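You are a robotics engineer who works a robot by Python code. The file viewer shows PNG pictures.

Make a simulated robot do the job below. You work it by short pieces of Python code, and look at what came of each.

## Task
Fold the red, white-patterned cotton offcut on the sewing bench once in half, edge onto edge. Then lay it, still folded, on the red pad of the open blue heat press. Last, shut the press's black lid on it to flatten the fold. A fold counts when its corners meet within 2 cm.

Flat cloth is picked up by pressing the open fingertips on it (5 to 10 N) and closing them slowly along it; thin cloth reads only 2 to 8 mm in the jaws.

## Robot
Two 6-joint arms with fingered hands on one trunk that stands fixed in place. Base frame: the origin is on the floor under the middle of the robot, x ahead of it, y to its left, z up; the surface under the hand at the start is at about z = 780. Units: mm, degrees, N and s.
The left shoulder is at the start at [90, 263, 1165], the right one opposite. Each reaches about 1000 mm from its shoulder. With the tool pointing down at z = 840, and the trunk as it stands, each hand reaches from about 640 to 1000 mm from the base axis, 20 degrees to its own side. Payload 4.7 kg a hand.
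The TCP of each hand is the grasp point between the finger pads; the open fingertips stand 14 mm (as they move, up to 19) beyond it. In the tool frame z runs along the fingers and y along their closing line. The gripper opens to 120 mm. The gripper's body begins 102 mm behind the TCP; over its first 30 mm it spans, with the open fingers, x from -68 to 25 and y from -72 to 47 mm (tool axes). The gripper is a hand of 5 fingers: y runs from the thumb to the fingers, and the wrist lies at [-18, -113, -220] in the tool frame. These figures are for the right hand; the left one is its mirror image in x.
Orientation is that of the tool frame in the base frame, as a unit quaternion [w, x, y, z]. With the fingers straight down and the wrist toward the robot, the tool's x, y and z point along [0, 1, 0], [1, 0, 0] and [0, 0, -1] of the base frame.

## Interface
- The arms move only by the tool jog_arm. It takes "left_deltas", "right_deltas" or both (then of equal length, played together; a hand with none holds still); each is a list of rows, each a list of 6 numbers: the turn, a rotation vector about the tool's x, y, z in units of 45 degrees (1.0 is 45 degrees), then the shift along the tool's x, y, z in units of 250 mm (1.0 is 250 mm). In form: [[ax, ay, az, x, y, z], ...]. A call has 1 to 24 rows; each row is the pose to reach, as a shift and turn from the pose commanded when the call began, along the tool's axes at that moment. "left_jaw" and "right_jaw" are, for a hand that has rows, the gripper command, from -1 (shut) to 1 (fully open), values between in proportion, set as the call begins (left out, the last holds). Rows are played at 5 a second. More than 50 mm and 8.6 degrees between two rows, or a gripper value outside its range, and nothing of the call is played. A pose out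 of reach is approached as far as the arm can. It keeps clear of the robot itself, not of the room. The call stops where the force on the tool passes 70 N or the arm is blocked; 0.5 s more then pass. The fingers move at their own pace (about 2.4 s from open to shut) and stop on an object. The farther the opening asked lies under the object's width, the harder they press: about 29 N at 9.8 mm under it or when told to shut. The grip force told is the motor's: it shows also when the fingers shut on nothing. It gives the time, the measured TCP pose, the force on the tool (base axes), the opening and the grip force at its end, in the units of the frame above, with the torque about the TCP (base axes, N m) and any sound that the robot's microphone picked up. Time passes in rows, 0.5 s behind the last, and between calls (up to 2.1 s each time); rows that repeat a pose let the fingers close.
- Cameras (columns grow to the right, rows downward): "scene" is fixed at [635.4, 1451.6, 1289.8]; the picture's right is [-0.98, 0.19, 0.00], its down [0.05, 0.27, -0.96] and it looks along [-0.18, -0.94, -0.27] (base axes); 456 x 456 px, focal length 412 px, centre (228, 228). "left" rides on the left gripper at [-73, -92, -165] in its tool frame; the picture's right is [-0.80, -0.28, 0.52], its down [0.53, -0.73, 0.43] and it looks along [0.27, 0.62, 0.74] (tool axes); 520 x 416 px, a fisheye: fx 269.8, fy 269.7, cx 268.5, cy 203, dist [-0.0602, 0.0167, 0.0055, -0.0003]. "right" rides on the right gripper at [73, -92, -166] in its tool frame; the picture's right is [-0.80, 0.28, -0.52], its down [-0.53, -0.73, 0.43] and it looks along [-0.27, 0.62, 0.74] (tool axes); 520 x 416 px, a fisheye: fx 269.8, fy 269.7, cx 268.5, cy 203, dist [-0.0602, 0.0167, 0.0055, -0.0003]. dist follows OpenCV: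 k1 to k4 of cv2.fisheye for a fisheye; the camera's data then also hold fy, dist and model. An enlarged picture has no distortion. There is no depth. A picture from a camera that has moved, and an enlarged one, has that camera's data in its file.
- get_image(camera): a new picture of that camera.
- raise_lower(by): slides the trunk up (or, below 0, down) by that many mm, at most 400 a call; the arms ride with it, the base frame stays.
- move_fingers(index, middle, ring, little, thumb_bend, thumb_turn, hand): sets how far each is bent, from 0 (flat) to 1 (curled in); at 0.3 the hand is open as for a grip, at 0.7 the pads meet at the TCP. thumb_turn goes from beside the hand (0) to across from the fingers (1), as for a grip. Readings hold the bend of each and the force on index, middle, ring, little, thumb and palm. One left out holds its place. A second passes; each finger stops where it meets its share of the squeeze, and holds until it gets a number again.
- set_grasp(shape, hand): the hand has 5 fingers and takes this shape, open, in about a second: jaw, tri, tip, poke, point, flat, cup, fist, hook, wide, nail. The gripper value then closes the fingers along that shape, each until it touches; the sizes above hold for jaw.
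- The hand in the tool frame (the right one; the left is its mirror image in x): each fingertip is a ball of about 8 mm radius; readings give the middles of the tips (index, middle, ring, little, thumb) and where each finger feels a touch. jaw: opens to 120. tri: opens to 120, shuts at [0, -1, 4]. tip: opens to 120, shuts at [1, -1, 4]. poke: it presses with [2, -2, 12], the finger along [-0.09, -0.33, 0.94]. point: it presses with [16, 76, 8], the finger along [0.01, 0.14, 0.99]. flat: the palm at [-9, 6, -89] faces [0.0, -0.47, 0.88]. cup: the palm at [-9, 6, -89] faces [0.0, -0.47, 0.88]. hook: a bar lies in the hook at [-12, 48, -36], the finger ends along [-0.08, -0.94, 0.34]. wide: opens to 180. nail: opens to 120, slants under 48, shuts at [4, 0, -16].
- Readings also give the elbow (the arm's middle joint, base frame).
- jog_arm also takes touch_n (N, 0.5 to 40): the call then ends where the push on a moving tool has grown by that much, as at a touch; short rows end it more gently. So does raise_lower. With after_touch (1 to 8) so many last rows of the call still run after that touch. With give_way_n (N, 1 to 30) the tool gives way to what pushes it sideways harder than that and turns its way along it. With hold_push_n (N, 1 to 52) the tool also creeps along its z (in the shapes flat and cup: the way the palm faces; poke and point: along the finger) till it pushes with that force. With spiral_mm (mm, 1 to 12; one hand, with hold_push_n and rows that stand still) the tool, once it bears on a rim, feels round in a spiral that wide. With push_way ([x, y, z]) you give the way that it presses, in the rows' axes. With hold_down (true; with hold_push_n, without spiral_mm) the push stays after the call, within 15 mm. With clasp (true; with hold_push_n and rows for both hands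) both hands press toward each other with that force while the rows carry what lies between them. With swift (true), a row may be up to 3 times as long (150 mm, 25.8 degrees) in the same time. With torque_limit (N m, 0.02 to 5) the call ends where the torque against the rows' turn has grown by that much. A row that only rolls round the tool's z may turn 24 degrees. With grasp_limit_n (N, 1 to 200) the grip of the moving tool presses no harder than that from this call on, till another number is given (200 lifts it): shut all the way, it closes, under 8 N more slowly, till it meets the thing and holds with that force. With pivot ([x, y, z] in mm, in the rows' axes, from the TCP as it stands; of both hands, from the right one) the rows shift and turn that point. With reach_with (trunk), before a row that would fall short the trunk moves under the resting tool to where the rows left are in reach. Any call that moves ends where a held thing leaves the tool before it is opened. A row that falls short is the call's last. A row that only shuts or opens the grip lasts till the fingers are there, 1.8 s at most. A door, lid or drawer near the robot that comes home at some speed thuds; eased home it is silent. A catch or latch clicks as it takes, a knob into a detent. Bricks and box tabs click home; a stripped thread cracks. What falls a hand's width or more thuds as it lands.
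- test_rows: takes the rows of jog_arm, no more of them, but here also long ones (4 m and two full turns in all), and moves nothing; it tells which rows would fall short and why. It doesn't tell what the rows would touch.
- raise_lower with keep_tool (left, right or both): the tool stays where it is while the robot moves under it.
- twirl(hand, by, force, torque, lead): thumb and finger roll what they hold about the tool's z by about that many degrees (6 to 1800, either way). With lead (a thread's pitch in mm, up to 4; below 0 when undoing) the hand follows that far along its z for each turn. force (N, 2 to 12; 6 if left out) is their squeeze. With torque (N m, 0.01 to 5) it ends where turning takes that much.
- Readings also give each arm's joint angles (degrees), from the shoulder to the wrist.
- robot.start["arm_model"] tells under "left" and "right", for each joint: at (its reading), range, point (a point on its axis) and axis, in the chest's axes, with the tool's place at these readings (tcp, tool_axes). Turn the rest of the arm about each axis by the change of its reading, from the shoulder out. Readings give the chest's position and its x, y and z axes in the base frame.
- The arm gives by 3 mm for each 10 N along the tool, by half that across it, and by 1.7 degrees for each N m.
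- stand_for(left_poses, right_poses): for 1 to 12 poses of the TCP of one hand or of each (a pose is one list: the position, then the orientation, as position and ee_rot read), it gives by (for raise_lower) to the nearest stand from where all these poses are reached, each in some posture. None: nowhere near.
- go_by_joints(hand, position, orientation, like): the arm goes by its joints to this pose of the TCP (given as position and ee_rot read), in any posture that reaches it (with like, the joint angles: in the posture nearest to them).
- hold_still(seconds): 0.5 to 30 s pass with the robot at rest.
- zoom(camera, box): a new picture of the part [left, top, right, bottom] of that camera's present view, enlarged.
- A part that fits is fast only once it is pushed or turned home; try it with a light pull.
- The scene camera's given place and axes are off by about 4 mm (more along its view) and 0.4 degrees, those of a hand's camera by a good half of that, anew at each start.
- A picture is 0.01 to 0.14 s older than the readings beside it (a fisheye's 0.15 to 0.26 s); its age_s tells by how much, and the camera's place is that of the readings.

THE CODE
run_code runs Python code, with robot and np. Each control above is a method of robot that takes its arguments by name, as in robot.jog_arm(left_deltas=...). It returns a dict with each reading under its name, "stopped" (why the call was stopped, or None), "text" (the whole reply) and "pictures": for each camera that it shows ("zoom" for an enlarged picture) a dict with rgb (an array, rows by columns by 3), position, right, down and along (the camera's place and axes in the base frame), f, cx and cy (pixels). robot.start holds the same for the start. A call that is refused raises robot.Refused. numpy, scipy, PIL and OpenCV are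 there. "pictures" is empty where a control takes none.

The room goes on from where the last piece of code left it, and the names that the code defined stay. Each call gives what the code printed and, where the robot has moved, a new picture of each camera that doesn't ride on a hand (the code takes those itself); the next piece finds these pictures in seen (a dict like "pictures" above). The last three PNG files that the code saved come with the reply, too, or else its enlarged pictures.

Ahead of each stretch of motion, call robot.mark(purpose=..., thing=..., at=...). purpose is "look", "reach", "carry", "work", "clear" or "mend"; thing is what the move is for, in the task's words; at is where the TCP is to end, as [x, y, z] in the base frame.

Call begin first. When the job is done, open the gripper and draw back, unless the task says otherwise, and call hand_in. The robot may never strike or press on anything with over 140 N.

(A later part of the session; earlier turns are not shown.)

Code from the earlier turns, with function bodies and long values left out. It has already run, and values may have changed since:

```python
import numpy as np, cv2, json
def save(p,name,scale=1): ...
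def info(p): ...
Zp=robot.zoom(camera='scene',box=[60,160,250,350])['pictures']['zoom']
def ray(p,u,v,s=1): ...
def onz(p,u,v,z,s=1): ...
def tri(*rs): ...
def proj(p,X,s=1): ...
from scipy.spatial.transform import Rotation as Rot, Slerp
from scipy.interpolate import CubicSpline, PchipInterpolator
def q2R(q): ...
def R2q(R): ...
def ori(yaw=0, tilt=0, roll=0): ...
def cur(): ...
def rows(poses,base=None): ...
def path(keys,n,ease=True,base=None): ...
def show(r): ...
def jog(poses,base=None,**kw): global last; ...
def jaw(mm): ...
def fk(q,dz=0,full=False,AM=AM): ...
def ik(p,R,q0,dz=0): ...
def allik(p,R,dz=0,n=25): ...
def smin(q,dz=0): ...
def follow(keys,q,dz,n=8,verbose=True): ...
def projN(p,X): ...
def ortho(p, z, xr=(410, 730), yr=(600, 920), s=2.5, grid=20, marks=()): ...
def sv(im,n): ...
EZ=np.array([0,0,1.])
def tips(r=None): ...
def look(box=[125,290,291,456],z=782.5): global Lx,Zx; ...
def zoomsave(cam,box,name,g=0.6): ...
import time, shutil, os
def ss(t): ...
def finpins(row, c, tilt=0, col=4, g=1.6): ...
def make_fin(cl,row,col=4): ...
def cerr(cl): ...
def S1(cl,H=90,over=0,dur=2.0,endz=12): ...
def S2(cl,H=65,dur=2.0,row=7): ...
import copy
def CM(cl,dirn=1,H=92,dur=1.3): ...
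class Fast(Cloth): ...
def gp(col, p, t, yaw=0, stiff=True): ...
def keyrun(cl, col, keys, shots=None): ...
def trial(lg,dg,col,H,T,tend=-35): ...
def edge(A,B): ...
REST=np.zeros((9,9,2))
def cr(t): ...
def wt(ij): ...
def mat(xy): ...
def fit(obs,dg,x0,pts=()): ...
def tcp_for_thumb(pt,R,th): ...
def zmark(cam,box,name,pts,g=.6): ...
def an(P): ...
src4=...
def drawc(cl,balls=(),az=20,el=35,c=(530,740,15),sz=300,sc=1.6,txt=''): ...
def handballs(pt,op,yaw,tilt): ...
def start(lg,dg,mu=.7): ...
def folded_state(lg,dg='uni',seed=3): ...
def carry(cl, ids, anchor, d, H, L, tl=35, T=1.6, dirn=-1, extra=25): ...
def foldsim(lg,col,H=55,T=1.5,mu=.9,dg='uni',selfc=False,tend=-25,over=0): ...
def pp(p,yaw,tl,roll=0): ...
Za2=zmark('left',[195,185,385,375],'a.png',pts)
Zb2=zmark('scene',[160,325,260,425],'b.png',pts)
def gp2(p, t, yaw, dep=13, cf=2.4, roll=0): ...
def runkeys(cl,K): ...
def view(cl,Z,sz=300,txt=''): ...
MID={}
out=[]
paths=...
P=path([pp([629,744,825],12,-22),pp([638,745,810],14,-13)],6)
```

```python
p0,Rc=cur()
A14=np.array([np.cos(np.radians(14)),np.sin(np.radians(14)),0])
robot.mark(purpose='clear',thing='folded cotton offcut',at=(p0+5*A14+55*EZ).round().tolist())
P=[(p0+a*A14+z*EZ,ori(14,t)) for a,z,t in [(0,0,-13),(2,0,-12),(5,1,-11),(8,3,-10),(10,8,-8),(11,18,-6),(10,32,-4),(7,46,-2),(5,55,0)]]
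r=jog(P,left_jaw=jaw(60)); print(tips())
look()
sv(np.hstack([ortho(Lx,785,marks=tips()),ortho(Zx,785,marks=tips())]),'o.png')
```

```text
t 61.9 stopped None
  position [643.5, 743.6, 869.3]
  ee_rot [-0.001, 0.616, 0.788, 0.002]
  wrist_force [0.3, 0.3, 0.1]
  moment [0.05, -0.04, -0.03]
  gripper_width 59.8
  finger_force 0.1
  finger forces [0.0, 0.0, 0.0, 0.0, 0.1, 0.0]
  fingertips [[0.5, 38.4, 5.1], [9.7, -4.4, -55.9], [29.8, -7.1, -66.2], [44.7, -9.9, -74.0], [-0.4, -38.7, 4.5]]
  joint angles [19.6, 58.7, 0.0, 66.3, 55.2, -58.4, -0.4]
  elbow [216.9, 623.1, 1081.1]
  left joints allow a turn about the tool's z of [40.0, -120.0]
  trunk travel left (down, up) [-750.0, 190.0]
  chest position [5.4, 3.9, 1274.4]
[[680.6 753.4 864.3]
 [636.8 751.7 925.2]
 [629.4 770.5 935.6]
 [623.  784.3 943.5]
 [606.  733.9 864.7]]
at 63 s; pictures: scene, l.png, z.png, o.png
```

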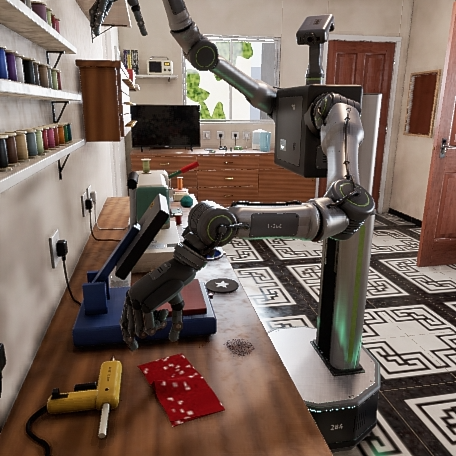

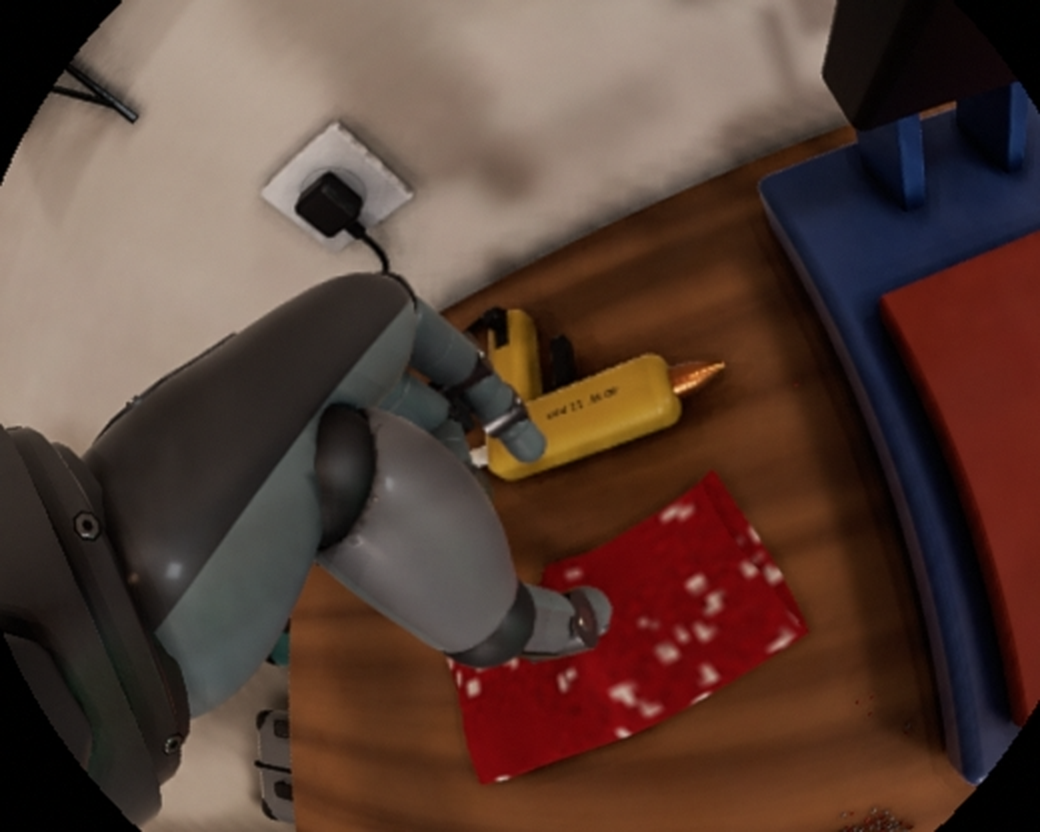

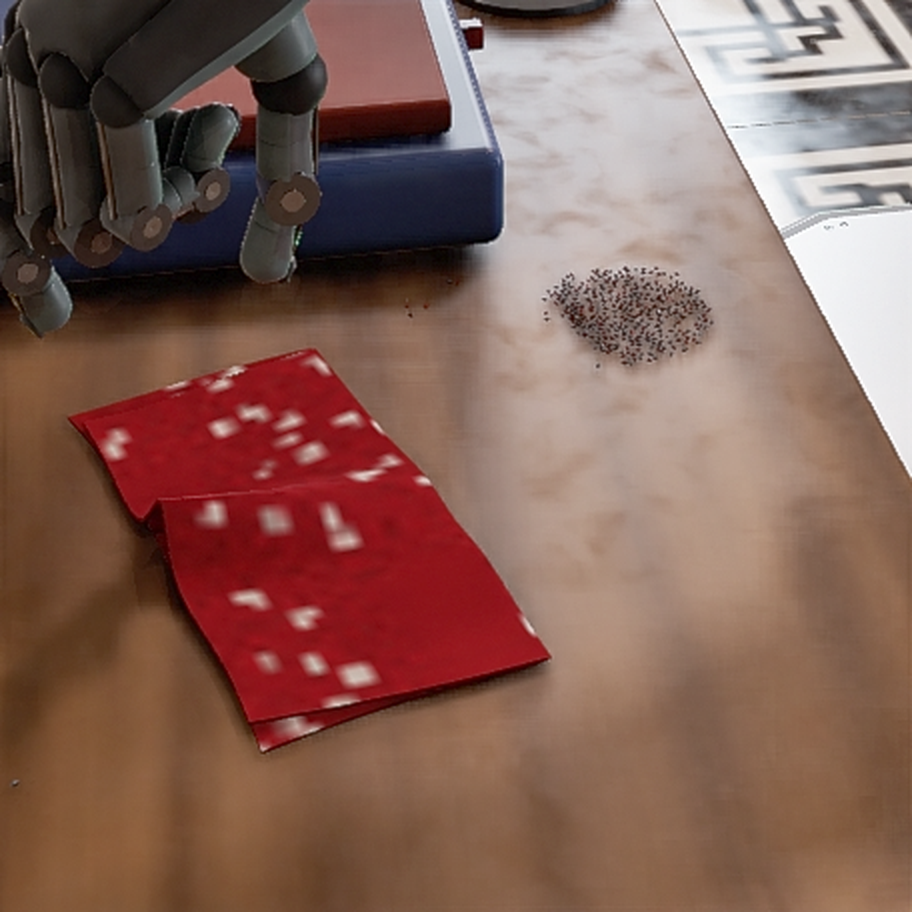

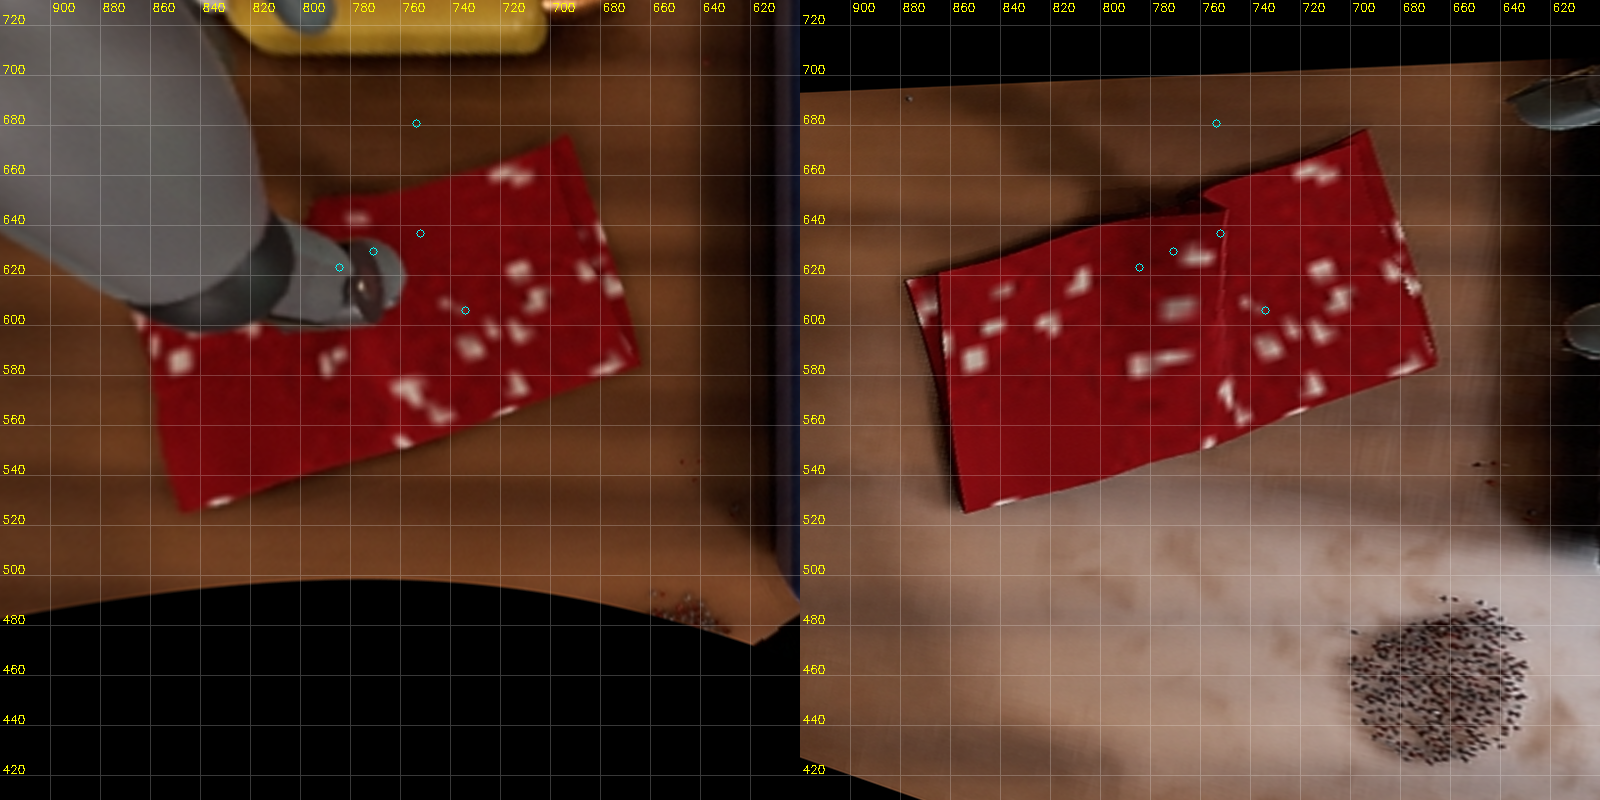

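```python
Za2=zmark('left',[300,225,420,345],'a.png',[])
Zb2=zmark('scene',[132,340,198,406],'b.png',[])
Zc2=zmark('scene',[150,370,230,450],'c.png',[])
```

```text
at 64 s; pictures: a.png, b.png, c.png
```

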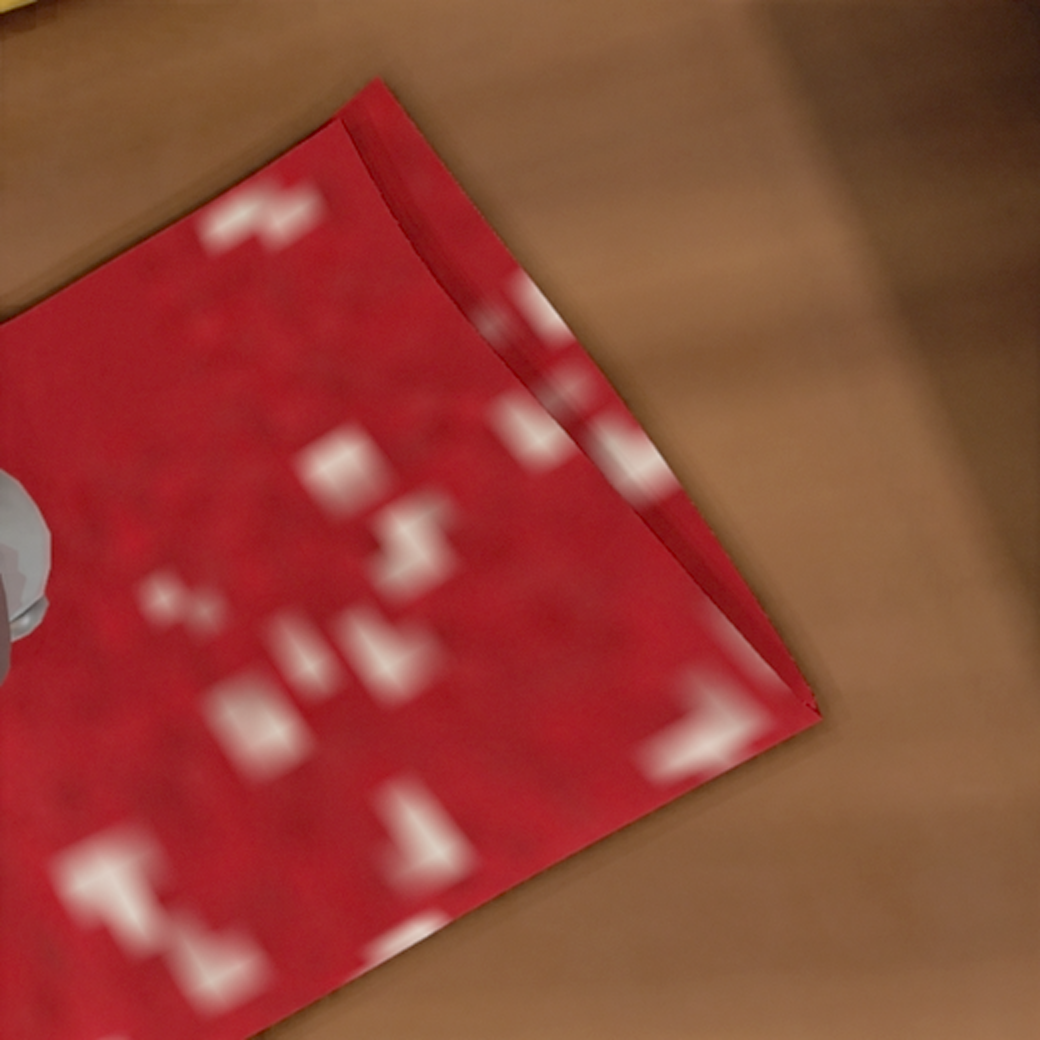

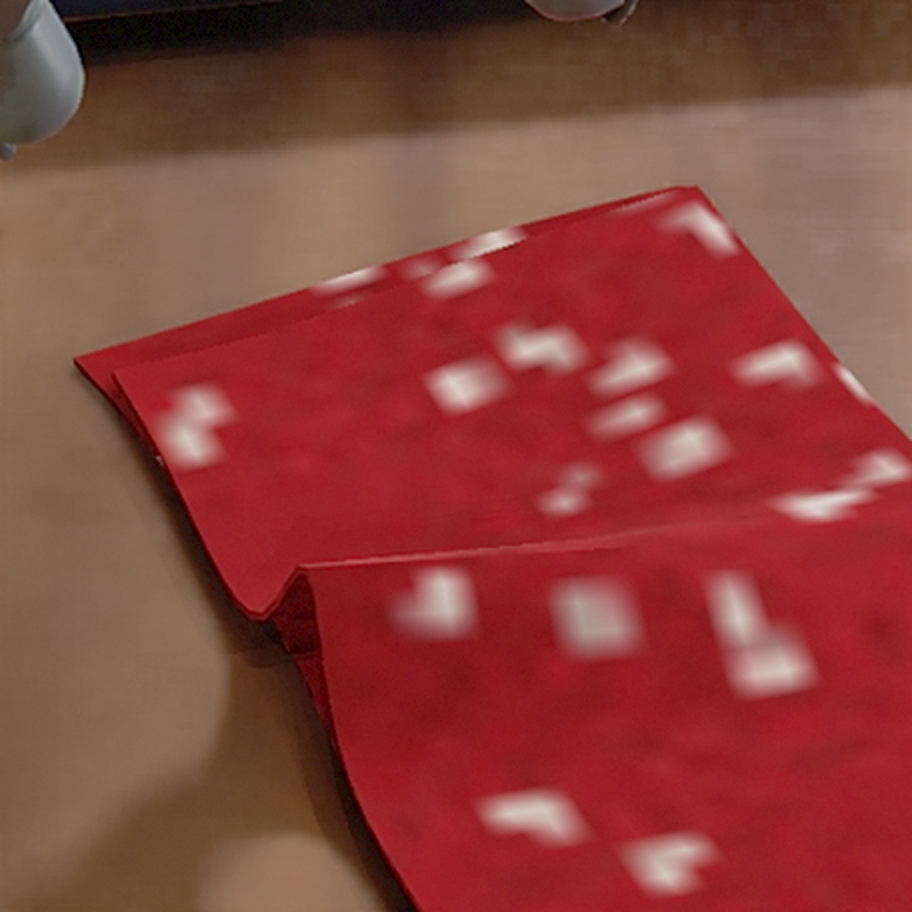

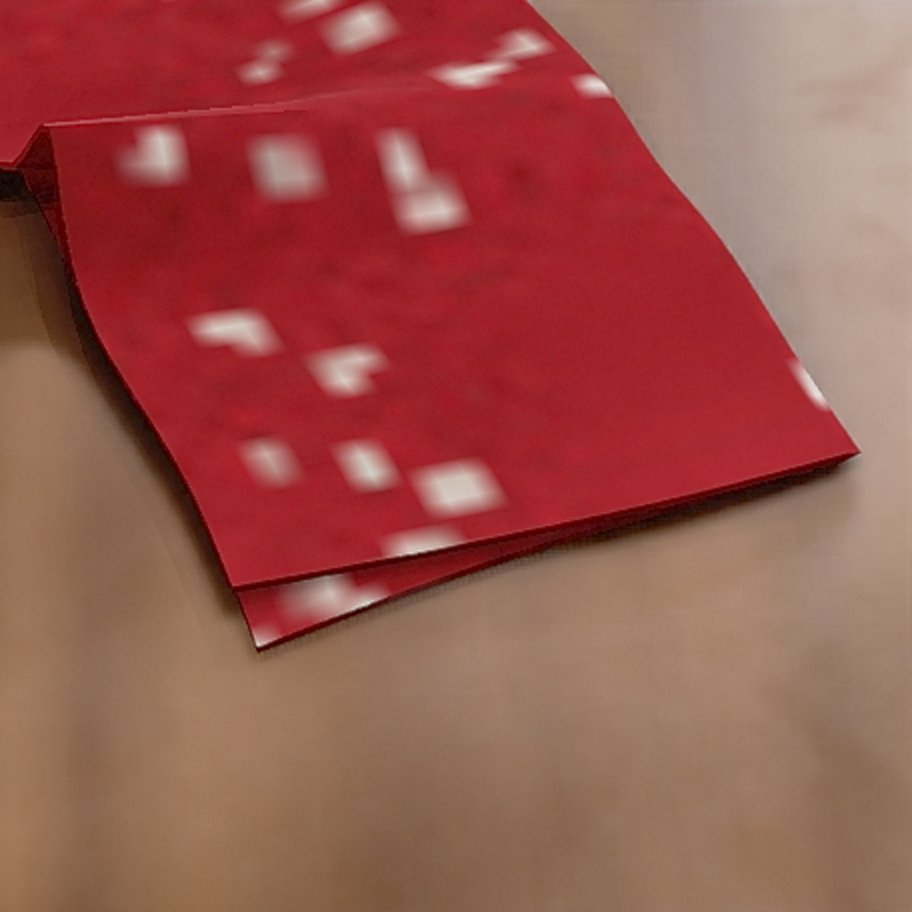

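```python
old="""            pen=-(x[:,2]+dt*v[:,2]); m=pen>0
            if m.any():
                dv=pen[m]/dt; v[m,2]+=dv; sp=np.linalg.norm(v[m,:2],axis=1)+1e-9; v[m,:2]*=np.maximum(0,1-s.mu*dv/sp)[:,None]
"""
new="""            xn=x+dt*v
            if xn[:,1].min()<625:
                xs=s.W@x; vs=s.W@v
                for lo,hi in BOX:
                    r=xs-np.clip(xs,lo+3,hi-3); dist=np.linalg.norm(r,axis=1)+1e-9; m=(dist<4.5)
                    if m.any():
                        nn=r[m]/dist[m,None]; vn=np.einsum('ij,ij->i',vs[m],nn); vt=vs[m]-vn[:,None]*nn; fn=np.maximum(1.5e5*(4.5-dist[m])-80*vn,0); sp=np.linalg.norm(vt,axis=1)+1e-9
                        v+=dt*(s.W[m].T@(nn*fn[:,None]-vt*np.minimum(s.mu*fn/sp,700)[:,None]))
"""+old
BOX=[(np.array([517,409.6,30.]),np.array([695,586,65.])),(np.array([497,392,-20.]),np.array([800,604,50.]))]
src5=src4.replace(old,new).replace("class RC","class PC"); assert 'BOX' in src5
exec(src5)
def real_folded(lg,mu=1.0):
    cl=PC(lg,'uni',mu=mu,muc=.8,th=3.2); R=REST.copy(); a,b=R[4,0],R[4,8]; d=(b-a)/np.linalg.norm(b-a); n=np.array([d[1],-d[0]])
    s_=(R-a)@d; t_=(R-a)@n; t_=t_-t_[4][None]*np.array([.3,.5,.7,.9,1,.9,.7,.5,.3])[:,None]
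    A,B=np.array([585,665.]),np.array([525,853.]); D=(B-A)/np.linalg.norm(B-A); Nn=np.array([D[1],-D[0]])
    X=np.zeros((9,9,3)); X[...,:2]=A+s_[...,None]*D+np.abs(t_)[...,None]*Nn; X[5:,:,2]=3.6; X[4,:,2]=1.5; X[8,4,2]=12; X[7,4,2]=8; cl.x=X.reshape(81,3); cl.run(.5); return cl,np.r_[D,0],np.r_[Nn,0]
FB,D_,N_=real_folded(22); print(cerr(FB),FB.x[76].round())
def fin_end(cl,row,cols=(0,1)):
    # fingers pin the open side; the fold side is pushed toward them
    X=cl.x.copy(); top=lambda r:8-r; fix=[r*9+c for r in (row-1,top(row-1)) for c in cols]; mov=sorted({r*9+c for r in (row+1,top(row+1)) for c in cols[:1]})
    for c in cols: cl.x[row*9+c,2]+=2; cl.x[top(row)*9+c,2]+=2
    def pins(t):
        o={i:X[i] for i in fix}
        for i in mov: o[i]=X[i]+N_*(43 if i//9<=4 else 38)*ss(t)
        return o
    cl.run(.9,pins); cl.run(.2,lambda t:pins(1)); return fix,mov
def dragpad(cl,ids,H=100,roll=0,endx=600,endy=415,T=3.0):
    p0=cl.x[ids].mean(0); loc=cl.x[ids]-p0
    K=np.array([[0,*p0,0,0],[.18,p0[0]-8,p0[1]-20,55,0,roll*.6],[.36,endx+12,600,H+p0[2],-12,roll],[.6,endx+3,510,H+p0[2],-17,roll*.5],[.85,endx,endy+5,H+p0[2]-8,-17,0],[1,endx,endy,66.5+p0[2],-17,0]])
    sp=PchipInterpolator(K[:,0],K[:,1:]); tab=[dict(zip(ids,v[:3]+(Rot.from_euler('z',v[3],degrees=True)*Rot.from_rotvec(-N_*np.radians(v[4]))).apply(loc))) for v in sp(np.linspace(0,1,1200))]
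    ims=[]
    for a_,b_ in [(0,.36),(.36,.7),(.7,1)]:
        cl.run(T*(b_-a_),lambda t:tab[int((a_+(b_-a_)*t)*1199)]); ims.append(drawc(cl,az=60,el=30,c=cl.x.mean(0),sz=260,sc=1.1))
    cl.run(.6); ims.append(drawc(cl,az=90,el=75,c=(606,498,65),sz=260,sc=1.1,txt=cerr(cl))); return ims
t0=time.time(); out=[]; FINS={}
for row in (2,3):
    cl=copy.deepcopy(FB); fix,mov=fin_end(cl,row); ims=[drawc(cl,az=150,el=25,c=(610,720,0),sz=260,sc=1.3)]
    ids=sorted({r*9+0 for r in (row-1,row,row+1,9-row,8-row,7-row)}|{row*9+1,(8-row)*9+1}); FINS[row]=(copy.deepcopy(cl),ids)
    c2=copy.deepcopy(cl); c2.run(.6); ims.append(drawc(c2,az=150,el=25,c=(610,720,0),sz=260,sc=1.3))
    ims+=dragpad(cl,ids,roll=15); out.append(np.hstack(ims)); print(time.time()-t0)
sv(np.vstack(out),'sim.png')
```

```text
10 10 [650. 791.   3.]
17.31357502937317
36.479925870895386
at 64 s; pictures: sim.png
```

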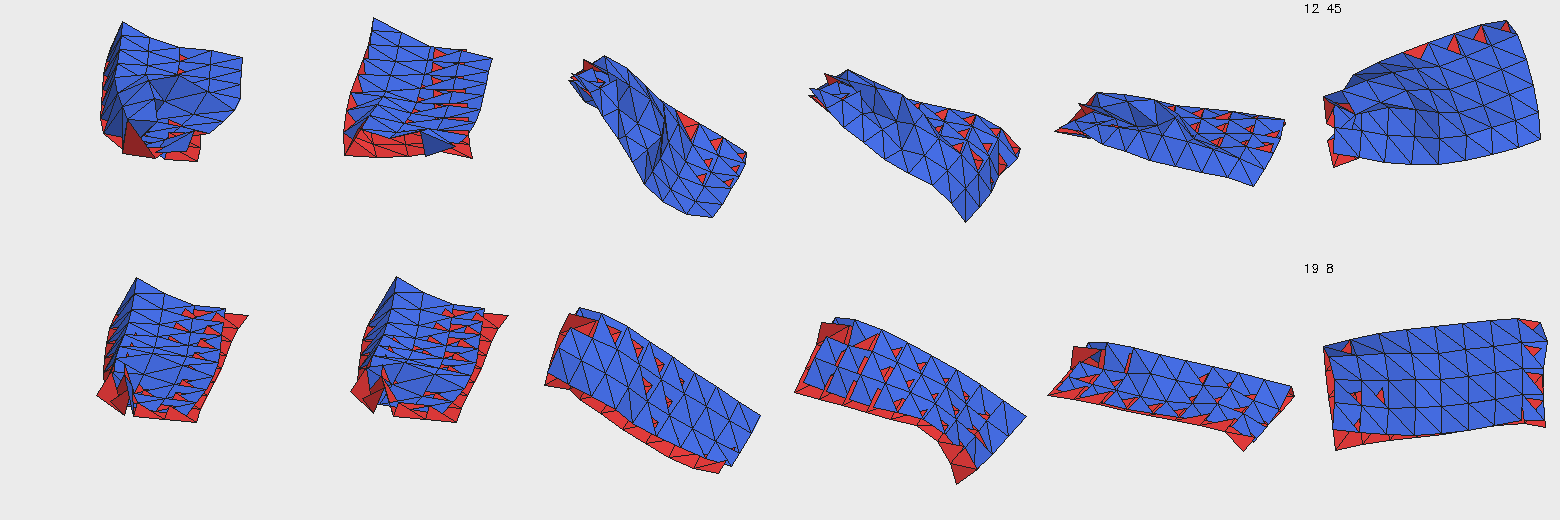

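```python
print('lid rear bottom',[ (lambda o,d:(o+d*(585-o[1])/d[1]).round(1))(*ray(Zp,u,v,2)) for u,v in [(303,577),(265,550),(526,264)]])
CR=tri(ray(Za2,820,716,2),ray(Zb2,697,186,2)); print('crease end',CR,'FR',tri(ray(Za2,380,78,2),ray(Zb2,75,359,2)),'top',tri(ray(Za2,341,119,2),ray(Zb2,112,373,2)))
CR0=np.array([584.5,665.5,0]); YAW=17.7
pg=CR0+22*D_+22.5*N_
robot.mark(purpose='reach',thing='right end of the folded cotton offcut',at=[float(pg[0]),float(pg[1]),797])
r=robot.set_grasp(shape='tri',hand='left'); last=r
R4=ori(YAW,3.2); p0=cur()[0]
r=jog(path([(pg+.35*(p0-pg)*[1,1,0]+EZ*840,ori(16.5,2)),(pg+EZ*808,R4)],8),left_jaw=jaw(55)); print(tips())
pts=[(tips()[4],8),(tips()[0],8),(tips()[1],8)]
look()
sv(np.hstack([ortho(Lx,785,xr=(500,700),yr=(600,800),s=4,marks=tips()),ortho(Zx,785,xr=(500,700),yr=(600,800),s=4,marks=tips())]),'o.png')
```

```text
lid rear bottom [array([702.2, 585. , 931.3]), array([717.9, 585. , 945.8]), array([ 595.5,  585. , 1073.7])]
crease end (array([583.9, 664.1, 784. ]), [0.4, 0.4]) FR (array([677.6, 692.2, 783.7]), [0.8, 0.8]) top (array([672.1, 699.2, 785.4]), [0.7, 0.7])
t 67.3 stopped None
  position [600.5, 694.4, 808.7]
  ee_rot [0.016, 0.59, 0.807, 0.022]
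  wrist_force [-0.2, 0.0, 0.0]
  moment [-0.02, -0.01, -0.01]
  gripper_width 54.7
  finger_force 0.1
  finger forces [0.0, 0.1, 0.0, 0.1, 0.1, 0.1]
  fingertips [[-11.3, 36.2, 5.7], [9.6, 34.9, 4.1], [29.8, -7.1, -66.2], [43.1, -9.7, -73.9], [0.5, -37.2, 3.4]]
  joint angles [7.3, 54.9, 0.0, 81.0, 44.4, -52.6, 15.7]
  elbow [145.3, 615.2, 1033.3]
  left joints allow a turn about the tool's z of [80.0, -140.0]
  trunk travel left (down, up) [-750.0, 190.0]
  chest position [4.9, 3.8, 1274.5]
[[638.7 694.7 805. ]
 [631.  714.2 806.5]
 [581.3 719.5 874.4]
 [574.4 731.3 882. ]
 [565.1 683.7 803.3]]
at 67 s; pictures: scene, l.png, z.png, o.png
```

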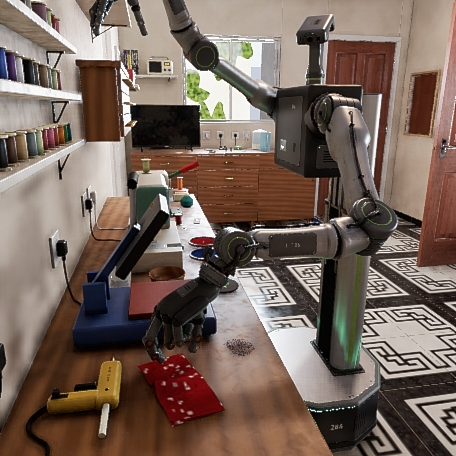

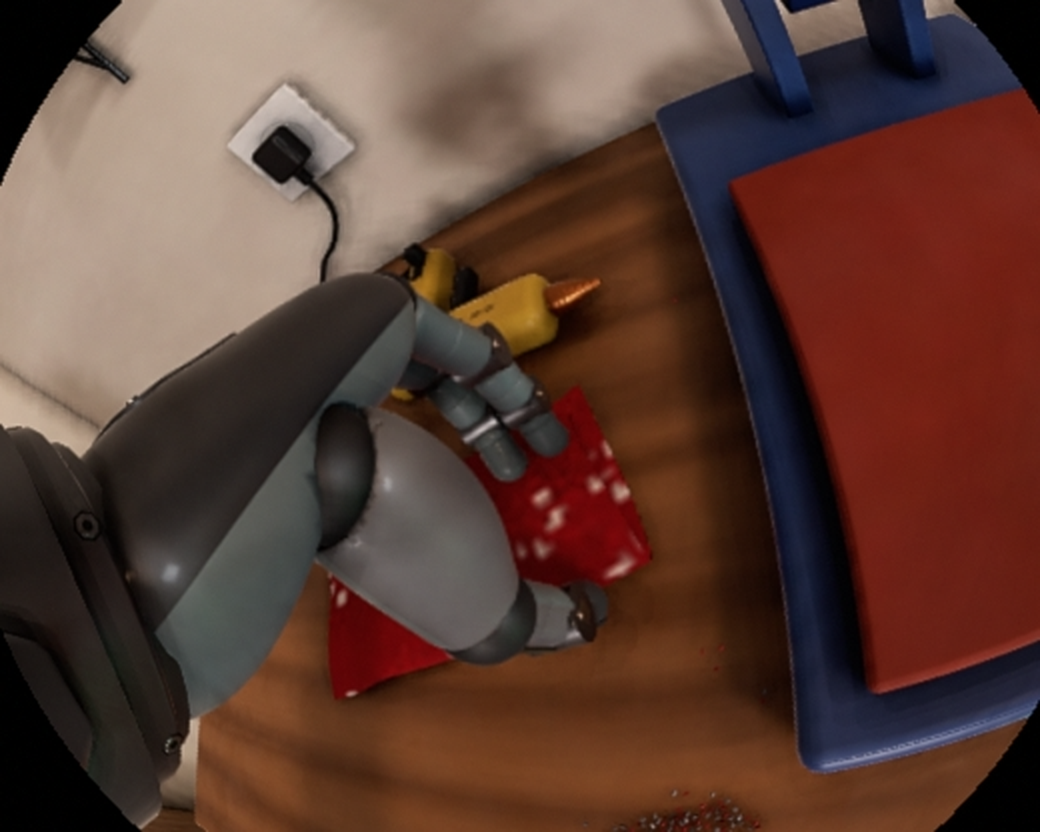

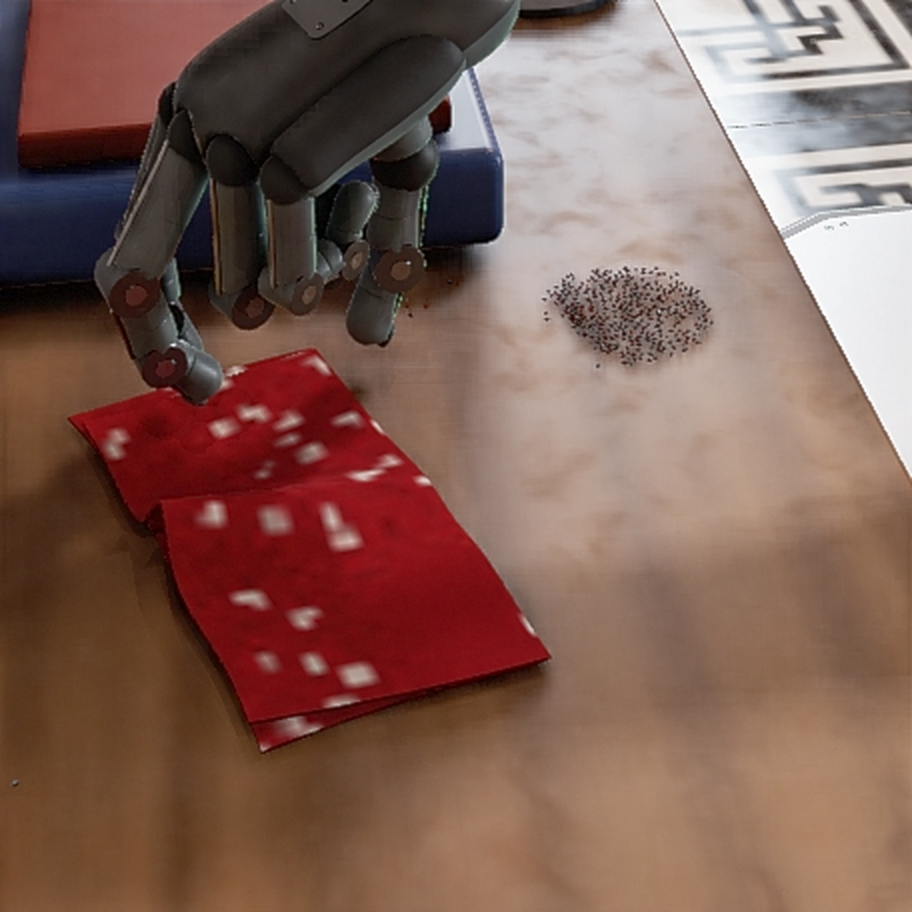

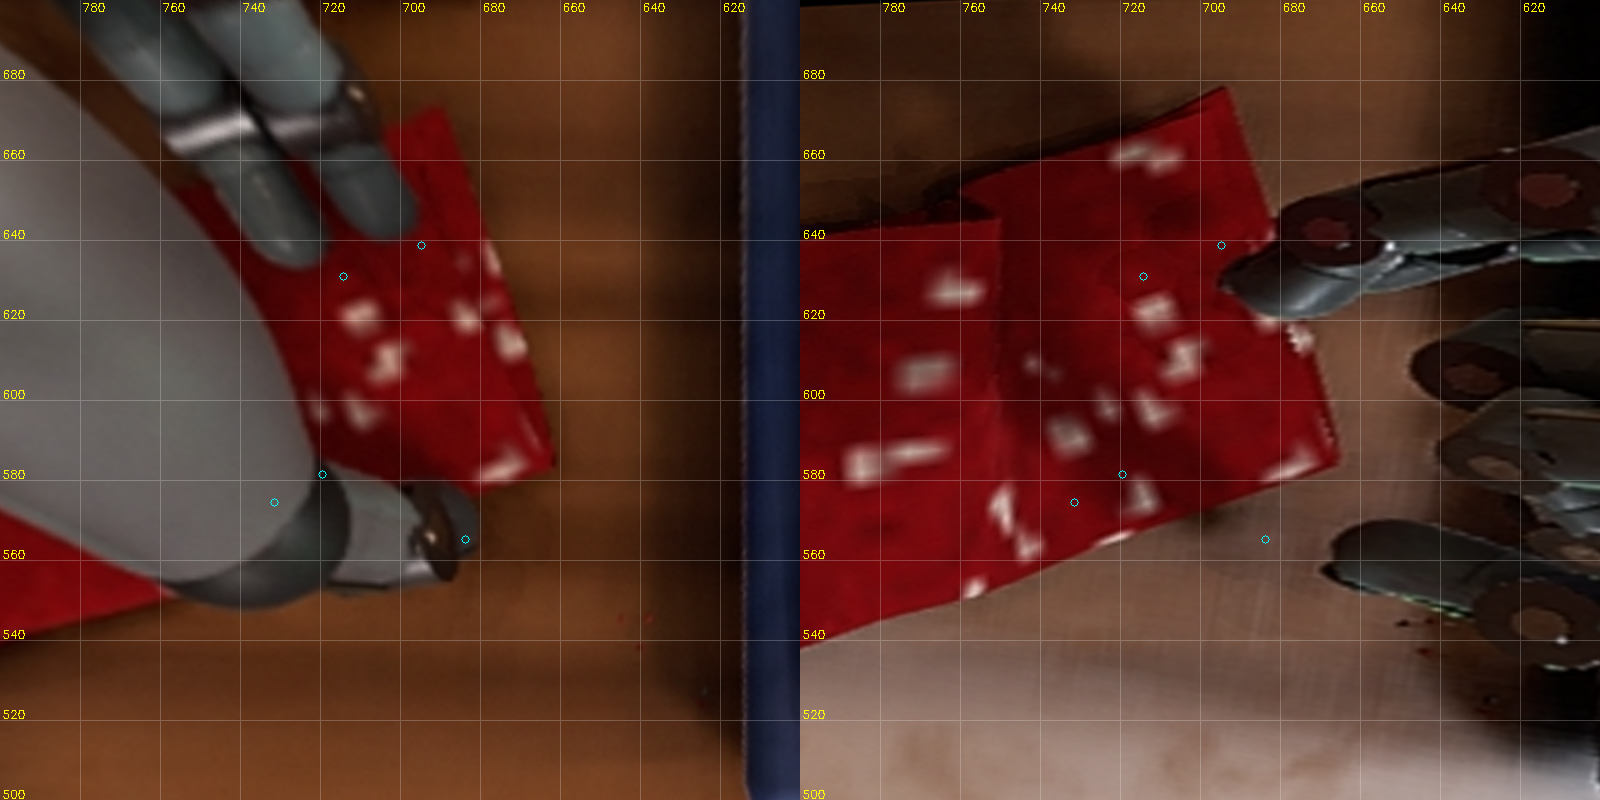

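```python
R4=ori(YAW,4.0); p0=cur()[0]*[1,1,0]-2.0*N_-1.0*D_
r=jog([(p0+EZ*z,R4) for z in [805,802,799,797,795.5,794,792.5,791,789.5,788]],touch_n=3.5); print(tips())
if r['stopped']:
    r=robot.jog_arm(left_deltas=[[0]*6]*2,hold_push_n=5); last=r; show(r); print(tips())
print([(np.round((t-CR0)@N_,1),np.round((t-CR0)@D_,1)) for t in tips()[[0,1,4]]])
```

```text
t 69.2 stopped stopped in row 7 (left hand): the force on the tool changed by as much as was asked; the commanded pose now lies on the row's line, as far along as the tool got
  position [598.0, 692.8, 796.8]
  ee_rot [0.021, 0.587, 0.809, 0.027]
  wrist_force [-0.6, 0.6, 2.5]
  moment [-0.05, 0.07, 0.01]
  gripper_width 55.0
  finger_force 0.1
  finger forces [0.0, 0.0, 0.0, 0.0, 2.0, 0.0]
  fingertips [[-11.3, 36.2, 5.7], [9.6, 34.9, 4.1], [29.8, -7.1, -66.2], [43.5, -10.1, -73.5], [0.5, -37.2, 3.4]]
  joint angles [6.6, 53.8, 0.0, 80.8, 42.9, -50.9, 16.3]
  elbow [144.4, 608.7, 1027.3]
  left joints allow a turn about the tool's z of [80.0, -150.0]
  trunk travel left (down, up) [-750.0, 190.0]
  chest position [4.5, 2.9, 1274.0]
  stopped in row 7 (left hand) the force on the tool changed by as much as was asked; the commanded pose now lies on the row's line, as far along as the tool got
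[[636.2 693.4 793.6]
 [628.4 712.8 795.1]
 [577.7 717.7 862.3]
 [570.1 729.6 869.3]
 [562.8 681.8 790.9]]
t 70.2 stopped None
  position [598.2, 691.6, 797.2]
  ee_rot [0.021, 0.588, 0.808, 0.027]
  wrist_force [0.2, 1.0, 5.4]
  moment [-0.08, 0.21, 0.0]
  gripper_width 53.9
  finger_force 0.0
  finger forces [0.1, 0.1, 0.0, 0.0, 5.6, 0.0]
  fingertips [[-11.3, 36.2, 5.7], [9.6, 34.9, 4.1], [29.8, -7.1, -66.2], [43.5, -10.1, -73.5], [0.4, -37.1, 3.6]]
  joint angles [6.8, 53.8, 0.0, 80.6, 43.0, -50.9, 16.0]
  elbow [144.2, 607.7, 1026.4]
  left joints allow a turn about the tool's z of [80.0, -150.0]
  trunk travel left (down, up) [-750.0, 190.0]
  chest position [4.1, 2.4, 1274.1]
[[636.4 692.1 794. ]
 [628.6 711.5 795.5]
 [577.9 716.5 862.7]
 [570.4 728.5 869.7]
 [563.1 680.7 791.1]]
[(np.float64(57.5), np.float64(9.6)), (np.float64(56.0), np.float64(30.4)), (np.float64(-15.8), np.float64(21.0))]
at 70 s; pictures: scene
```

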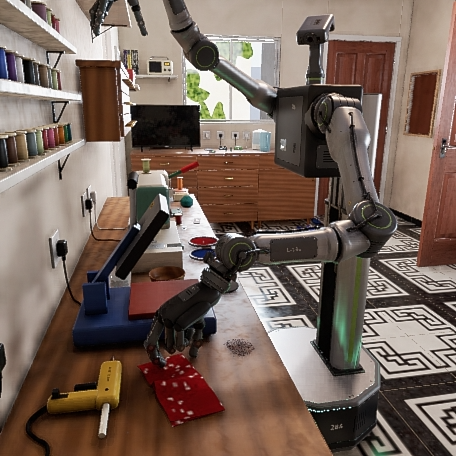

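```python
robot.mark(purpose='work',thing='pinch up both layers of the folded cotton offcut',at=(cur()[0]+25*N_).round().tolist())
p0,Rc=cur()
def dt_(R,d): return Rot.from_rotvec(-D_*np.radians(d))*R
P=[(p0+a*N_,dt_(Rc,t)) for a,t in [(2,-1.4),(6.5,-1.2),(11,-.6),(13,-.3),(13,-.3)]]
r=jog(P,hold_push_n=5.5,left_jaw=jaw(29)); print(tips())
print([(np.round((t-CR0)@N_,1),np.round((t-CR0)@D_,1)) for t in tips()[[0,1,4]]])
pts=[(tips()[4],8),(tips()[0],8),(tips()[1],8)]
Za2=zmark('left',[225,185,365,325],'a.png',pts)
Zb2=zmark('scene',[135,335,215,415],'b.png',pts)
```

```text
t 71.9 stopped None
  position [610.6, 694.4, 794.9]
  ee_rot [0.02, 0.588, 0.808, 0.028]
  wrist_force [-0.1, 0.5, 0.2]
  moment [0.0, 0.0, 0.01]
  gripper_width 25.1
  finger_force 2.1
  finger forces [0.1, 0.0, 0.0, 0.0, 0.0, 0.0]
  fingertips [[-10.5, 18.6, 4.2], [10.8, 17.8, 3.1], [30.0, -7.6, -74.1], [43.6, -8.9, -80.8], [0.4, -16.0, 2.0]]
  joint angles [8.9, 52.9, 0.0, 77.8, 43.0, -50.8, 14.0]
  elbow [158.8, 607.9, 1023.7]
  left joints allow a turn about the tool's z of [70.0, -140.0]
  trunk travel left (down, up) [-750.0, 190.0]
  chest position [4.7, 2.9, 1274.0]
[[631.8 690.2 792. ]
 [624.4 710.2 793. ]
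 [589.3 719.  868.3]
 [583.5 731.4 874.9]
 [595.4 689.9 791.8]]
[(np.float64(52.6), np.float64(9.1)), (np.float64(51.6), np.float64(30.5)), (np.float64(17.8), np.float64(19.9))]
at 73 s; pictures: scene, a.png, b.png
```

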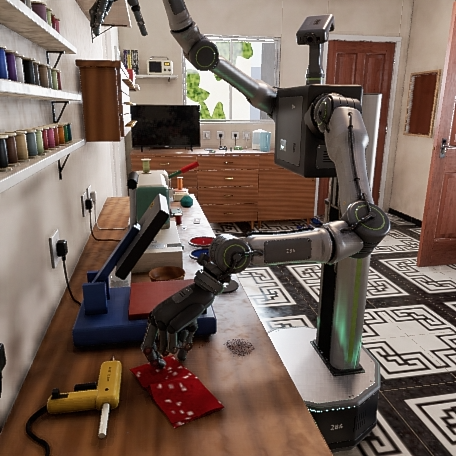

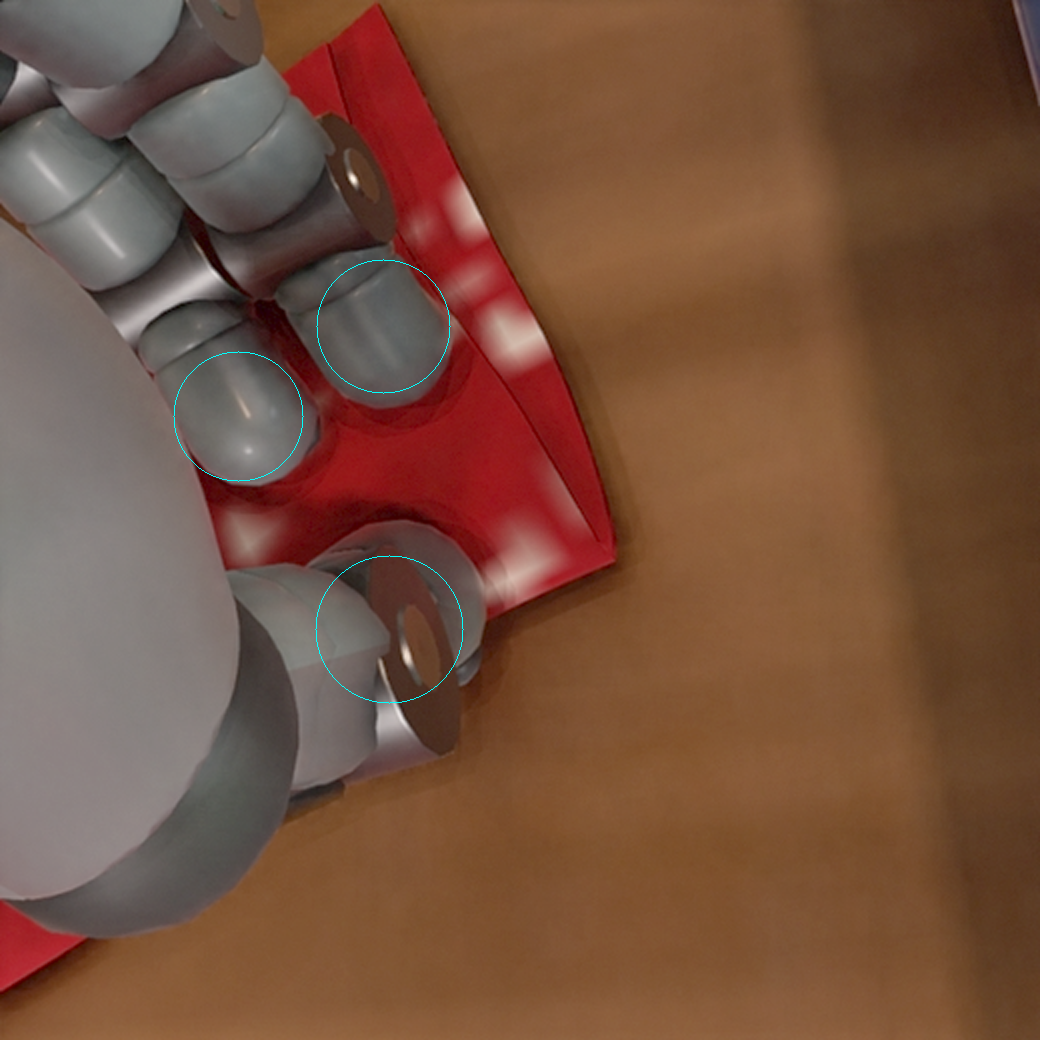

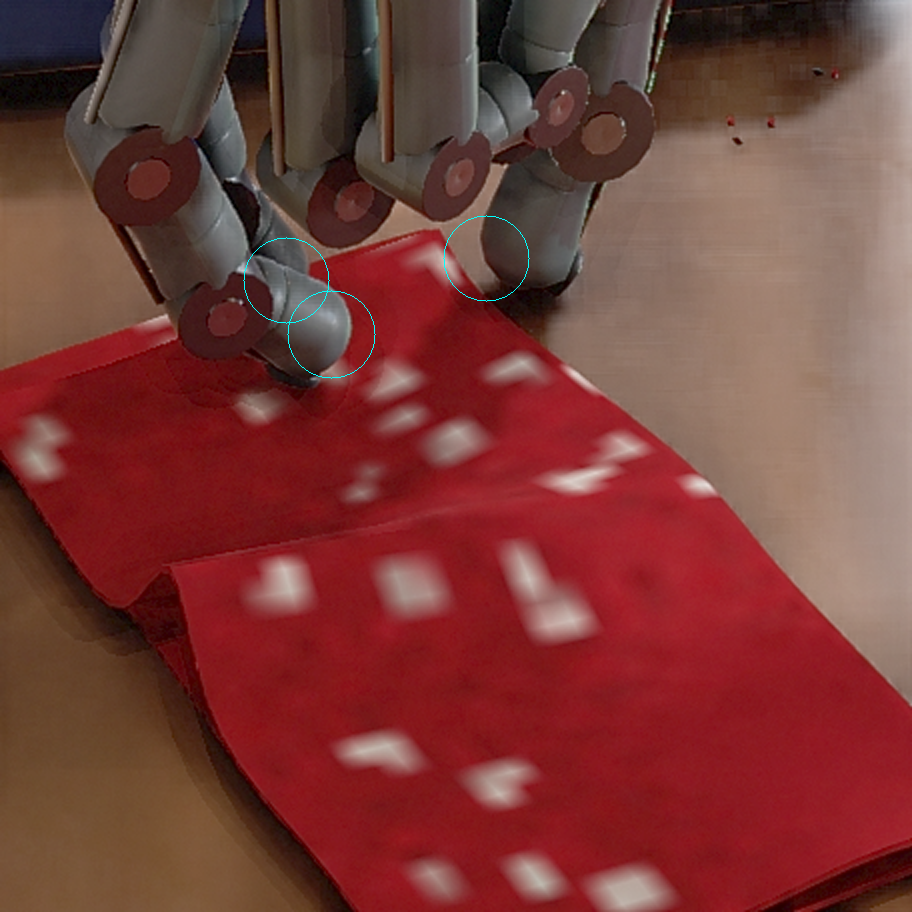

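```python
g=robot.get_image(camera='left'); print([k for k in g if k!='pictures'])
Za2=zmark('left',[225,165,385,325],'a.png',[])
Zb2=zmark('scene',[125,335,225,435],'b.png',[])
look()
sv(np.hstack([ortho(Lx,785,xr=(510,710),yr=(620,820),s=4),ortho(Zx,785,xr=(510,710),yr=(620,820),s=4)]),'o.png')
```

```text
['stopped', 'text', 'taken']
at 73 s; pictures: l.png, z.png, o.png
```

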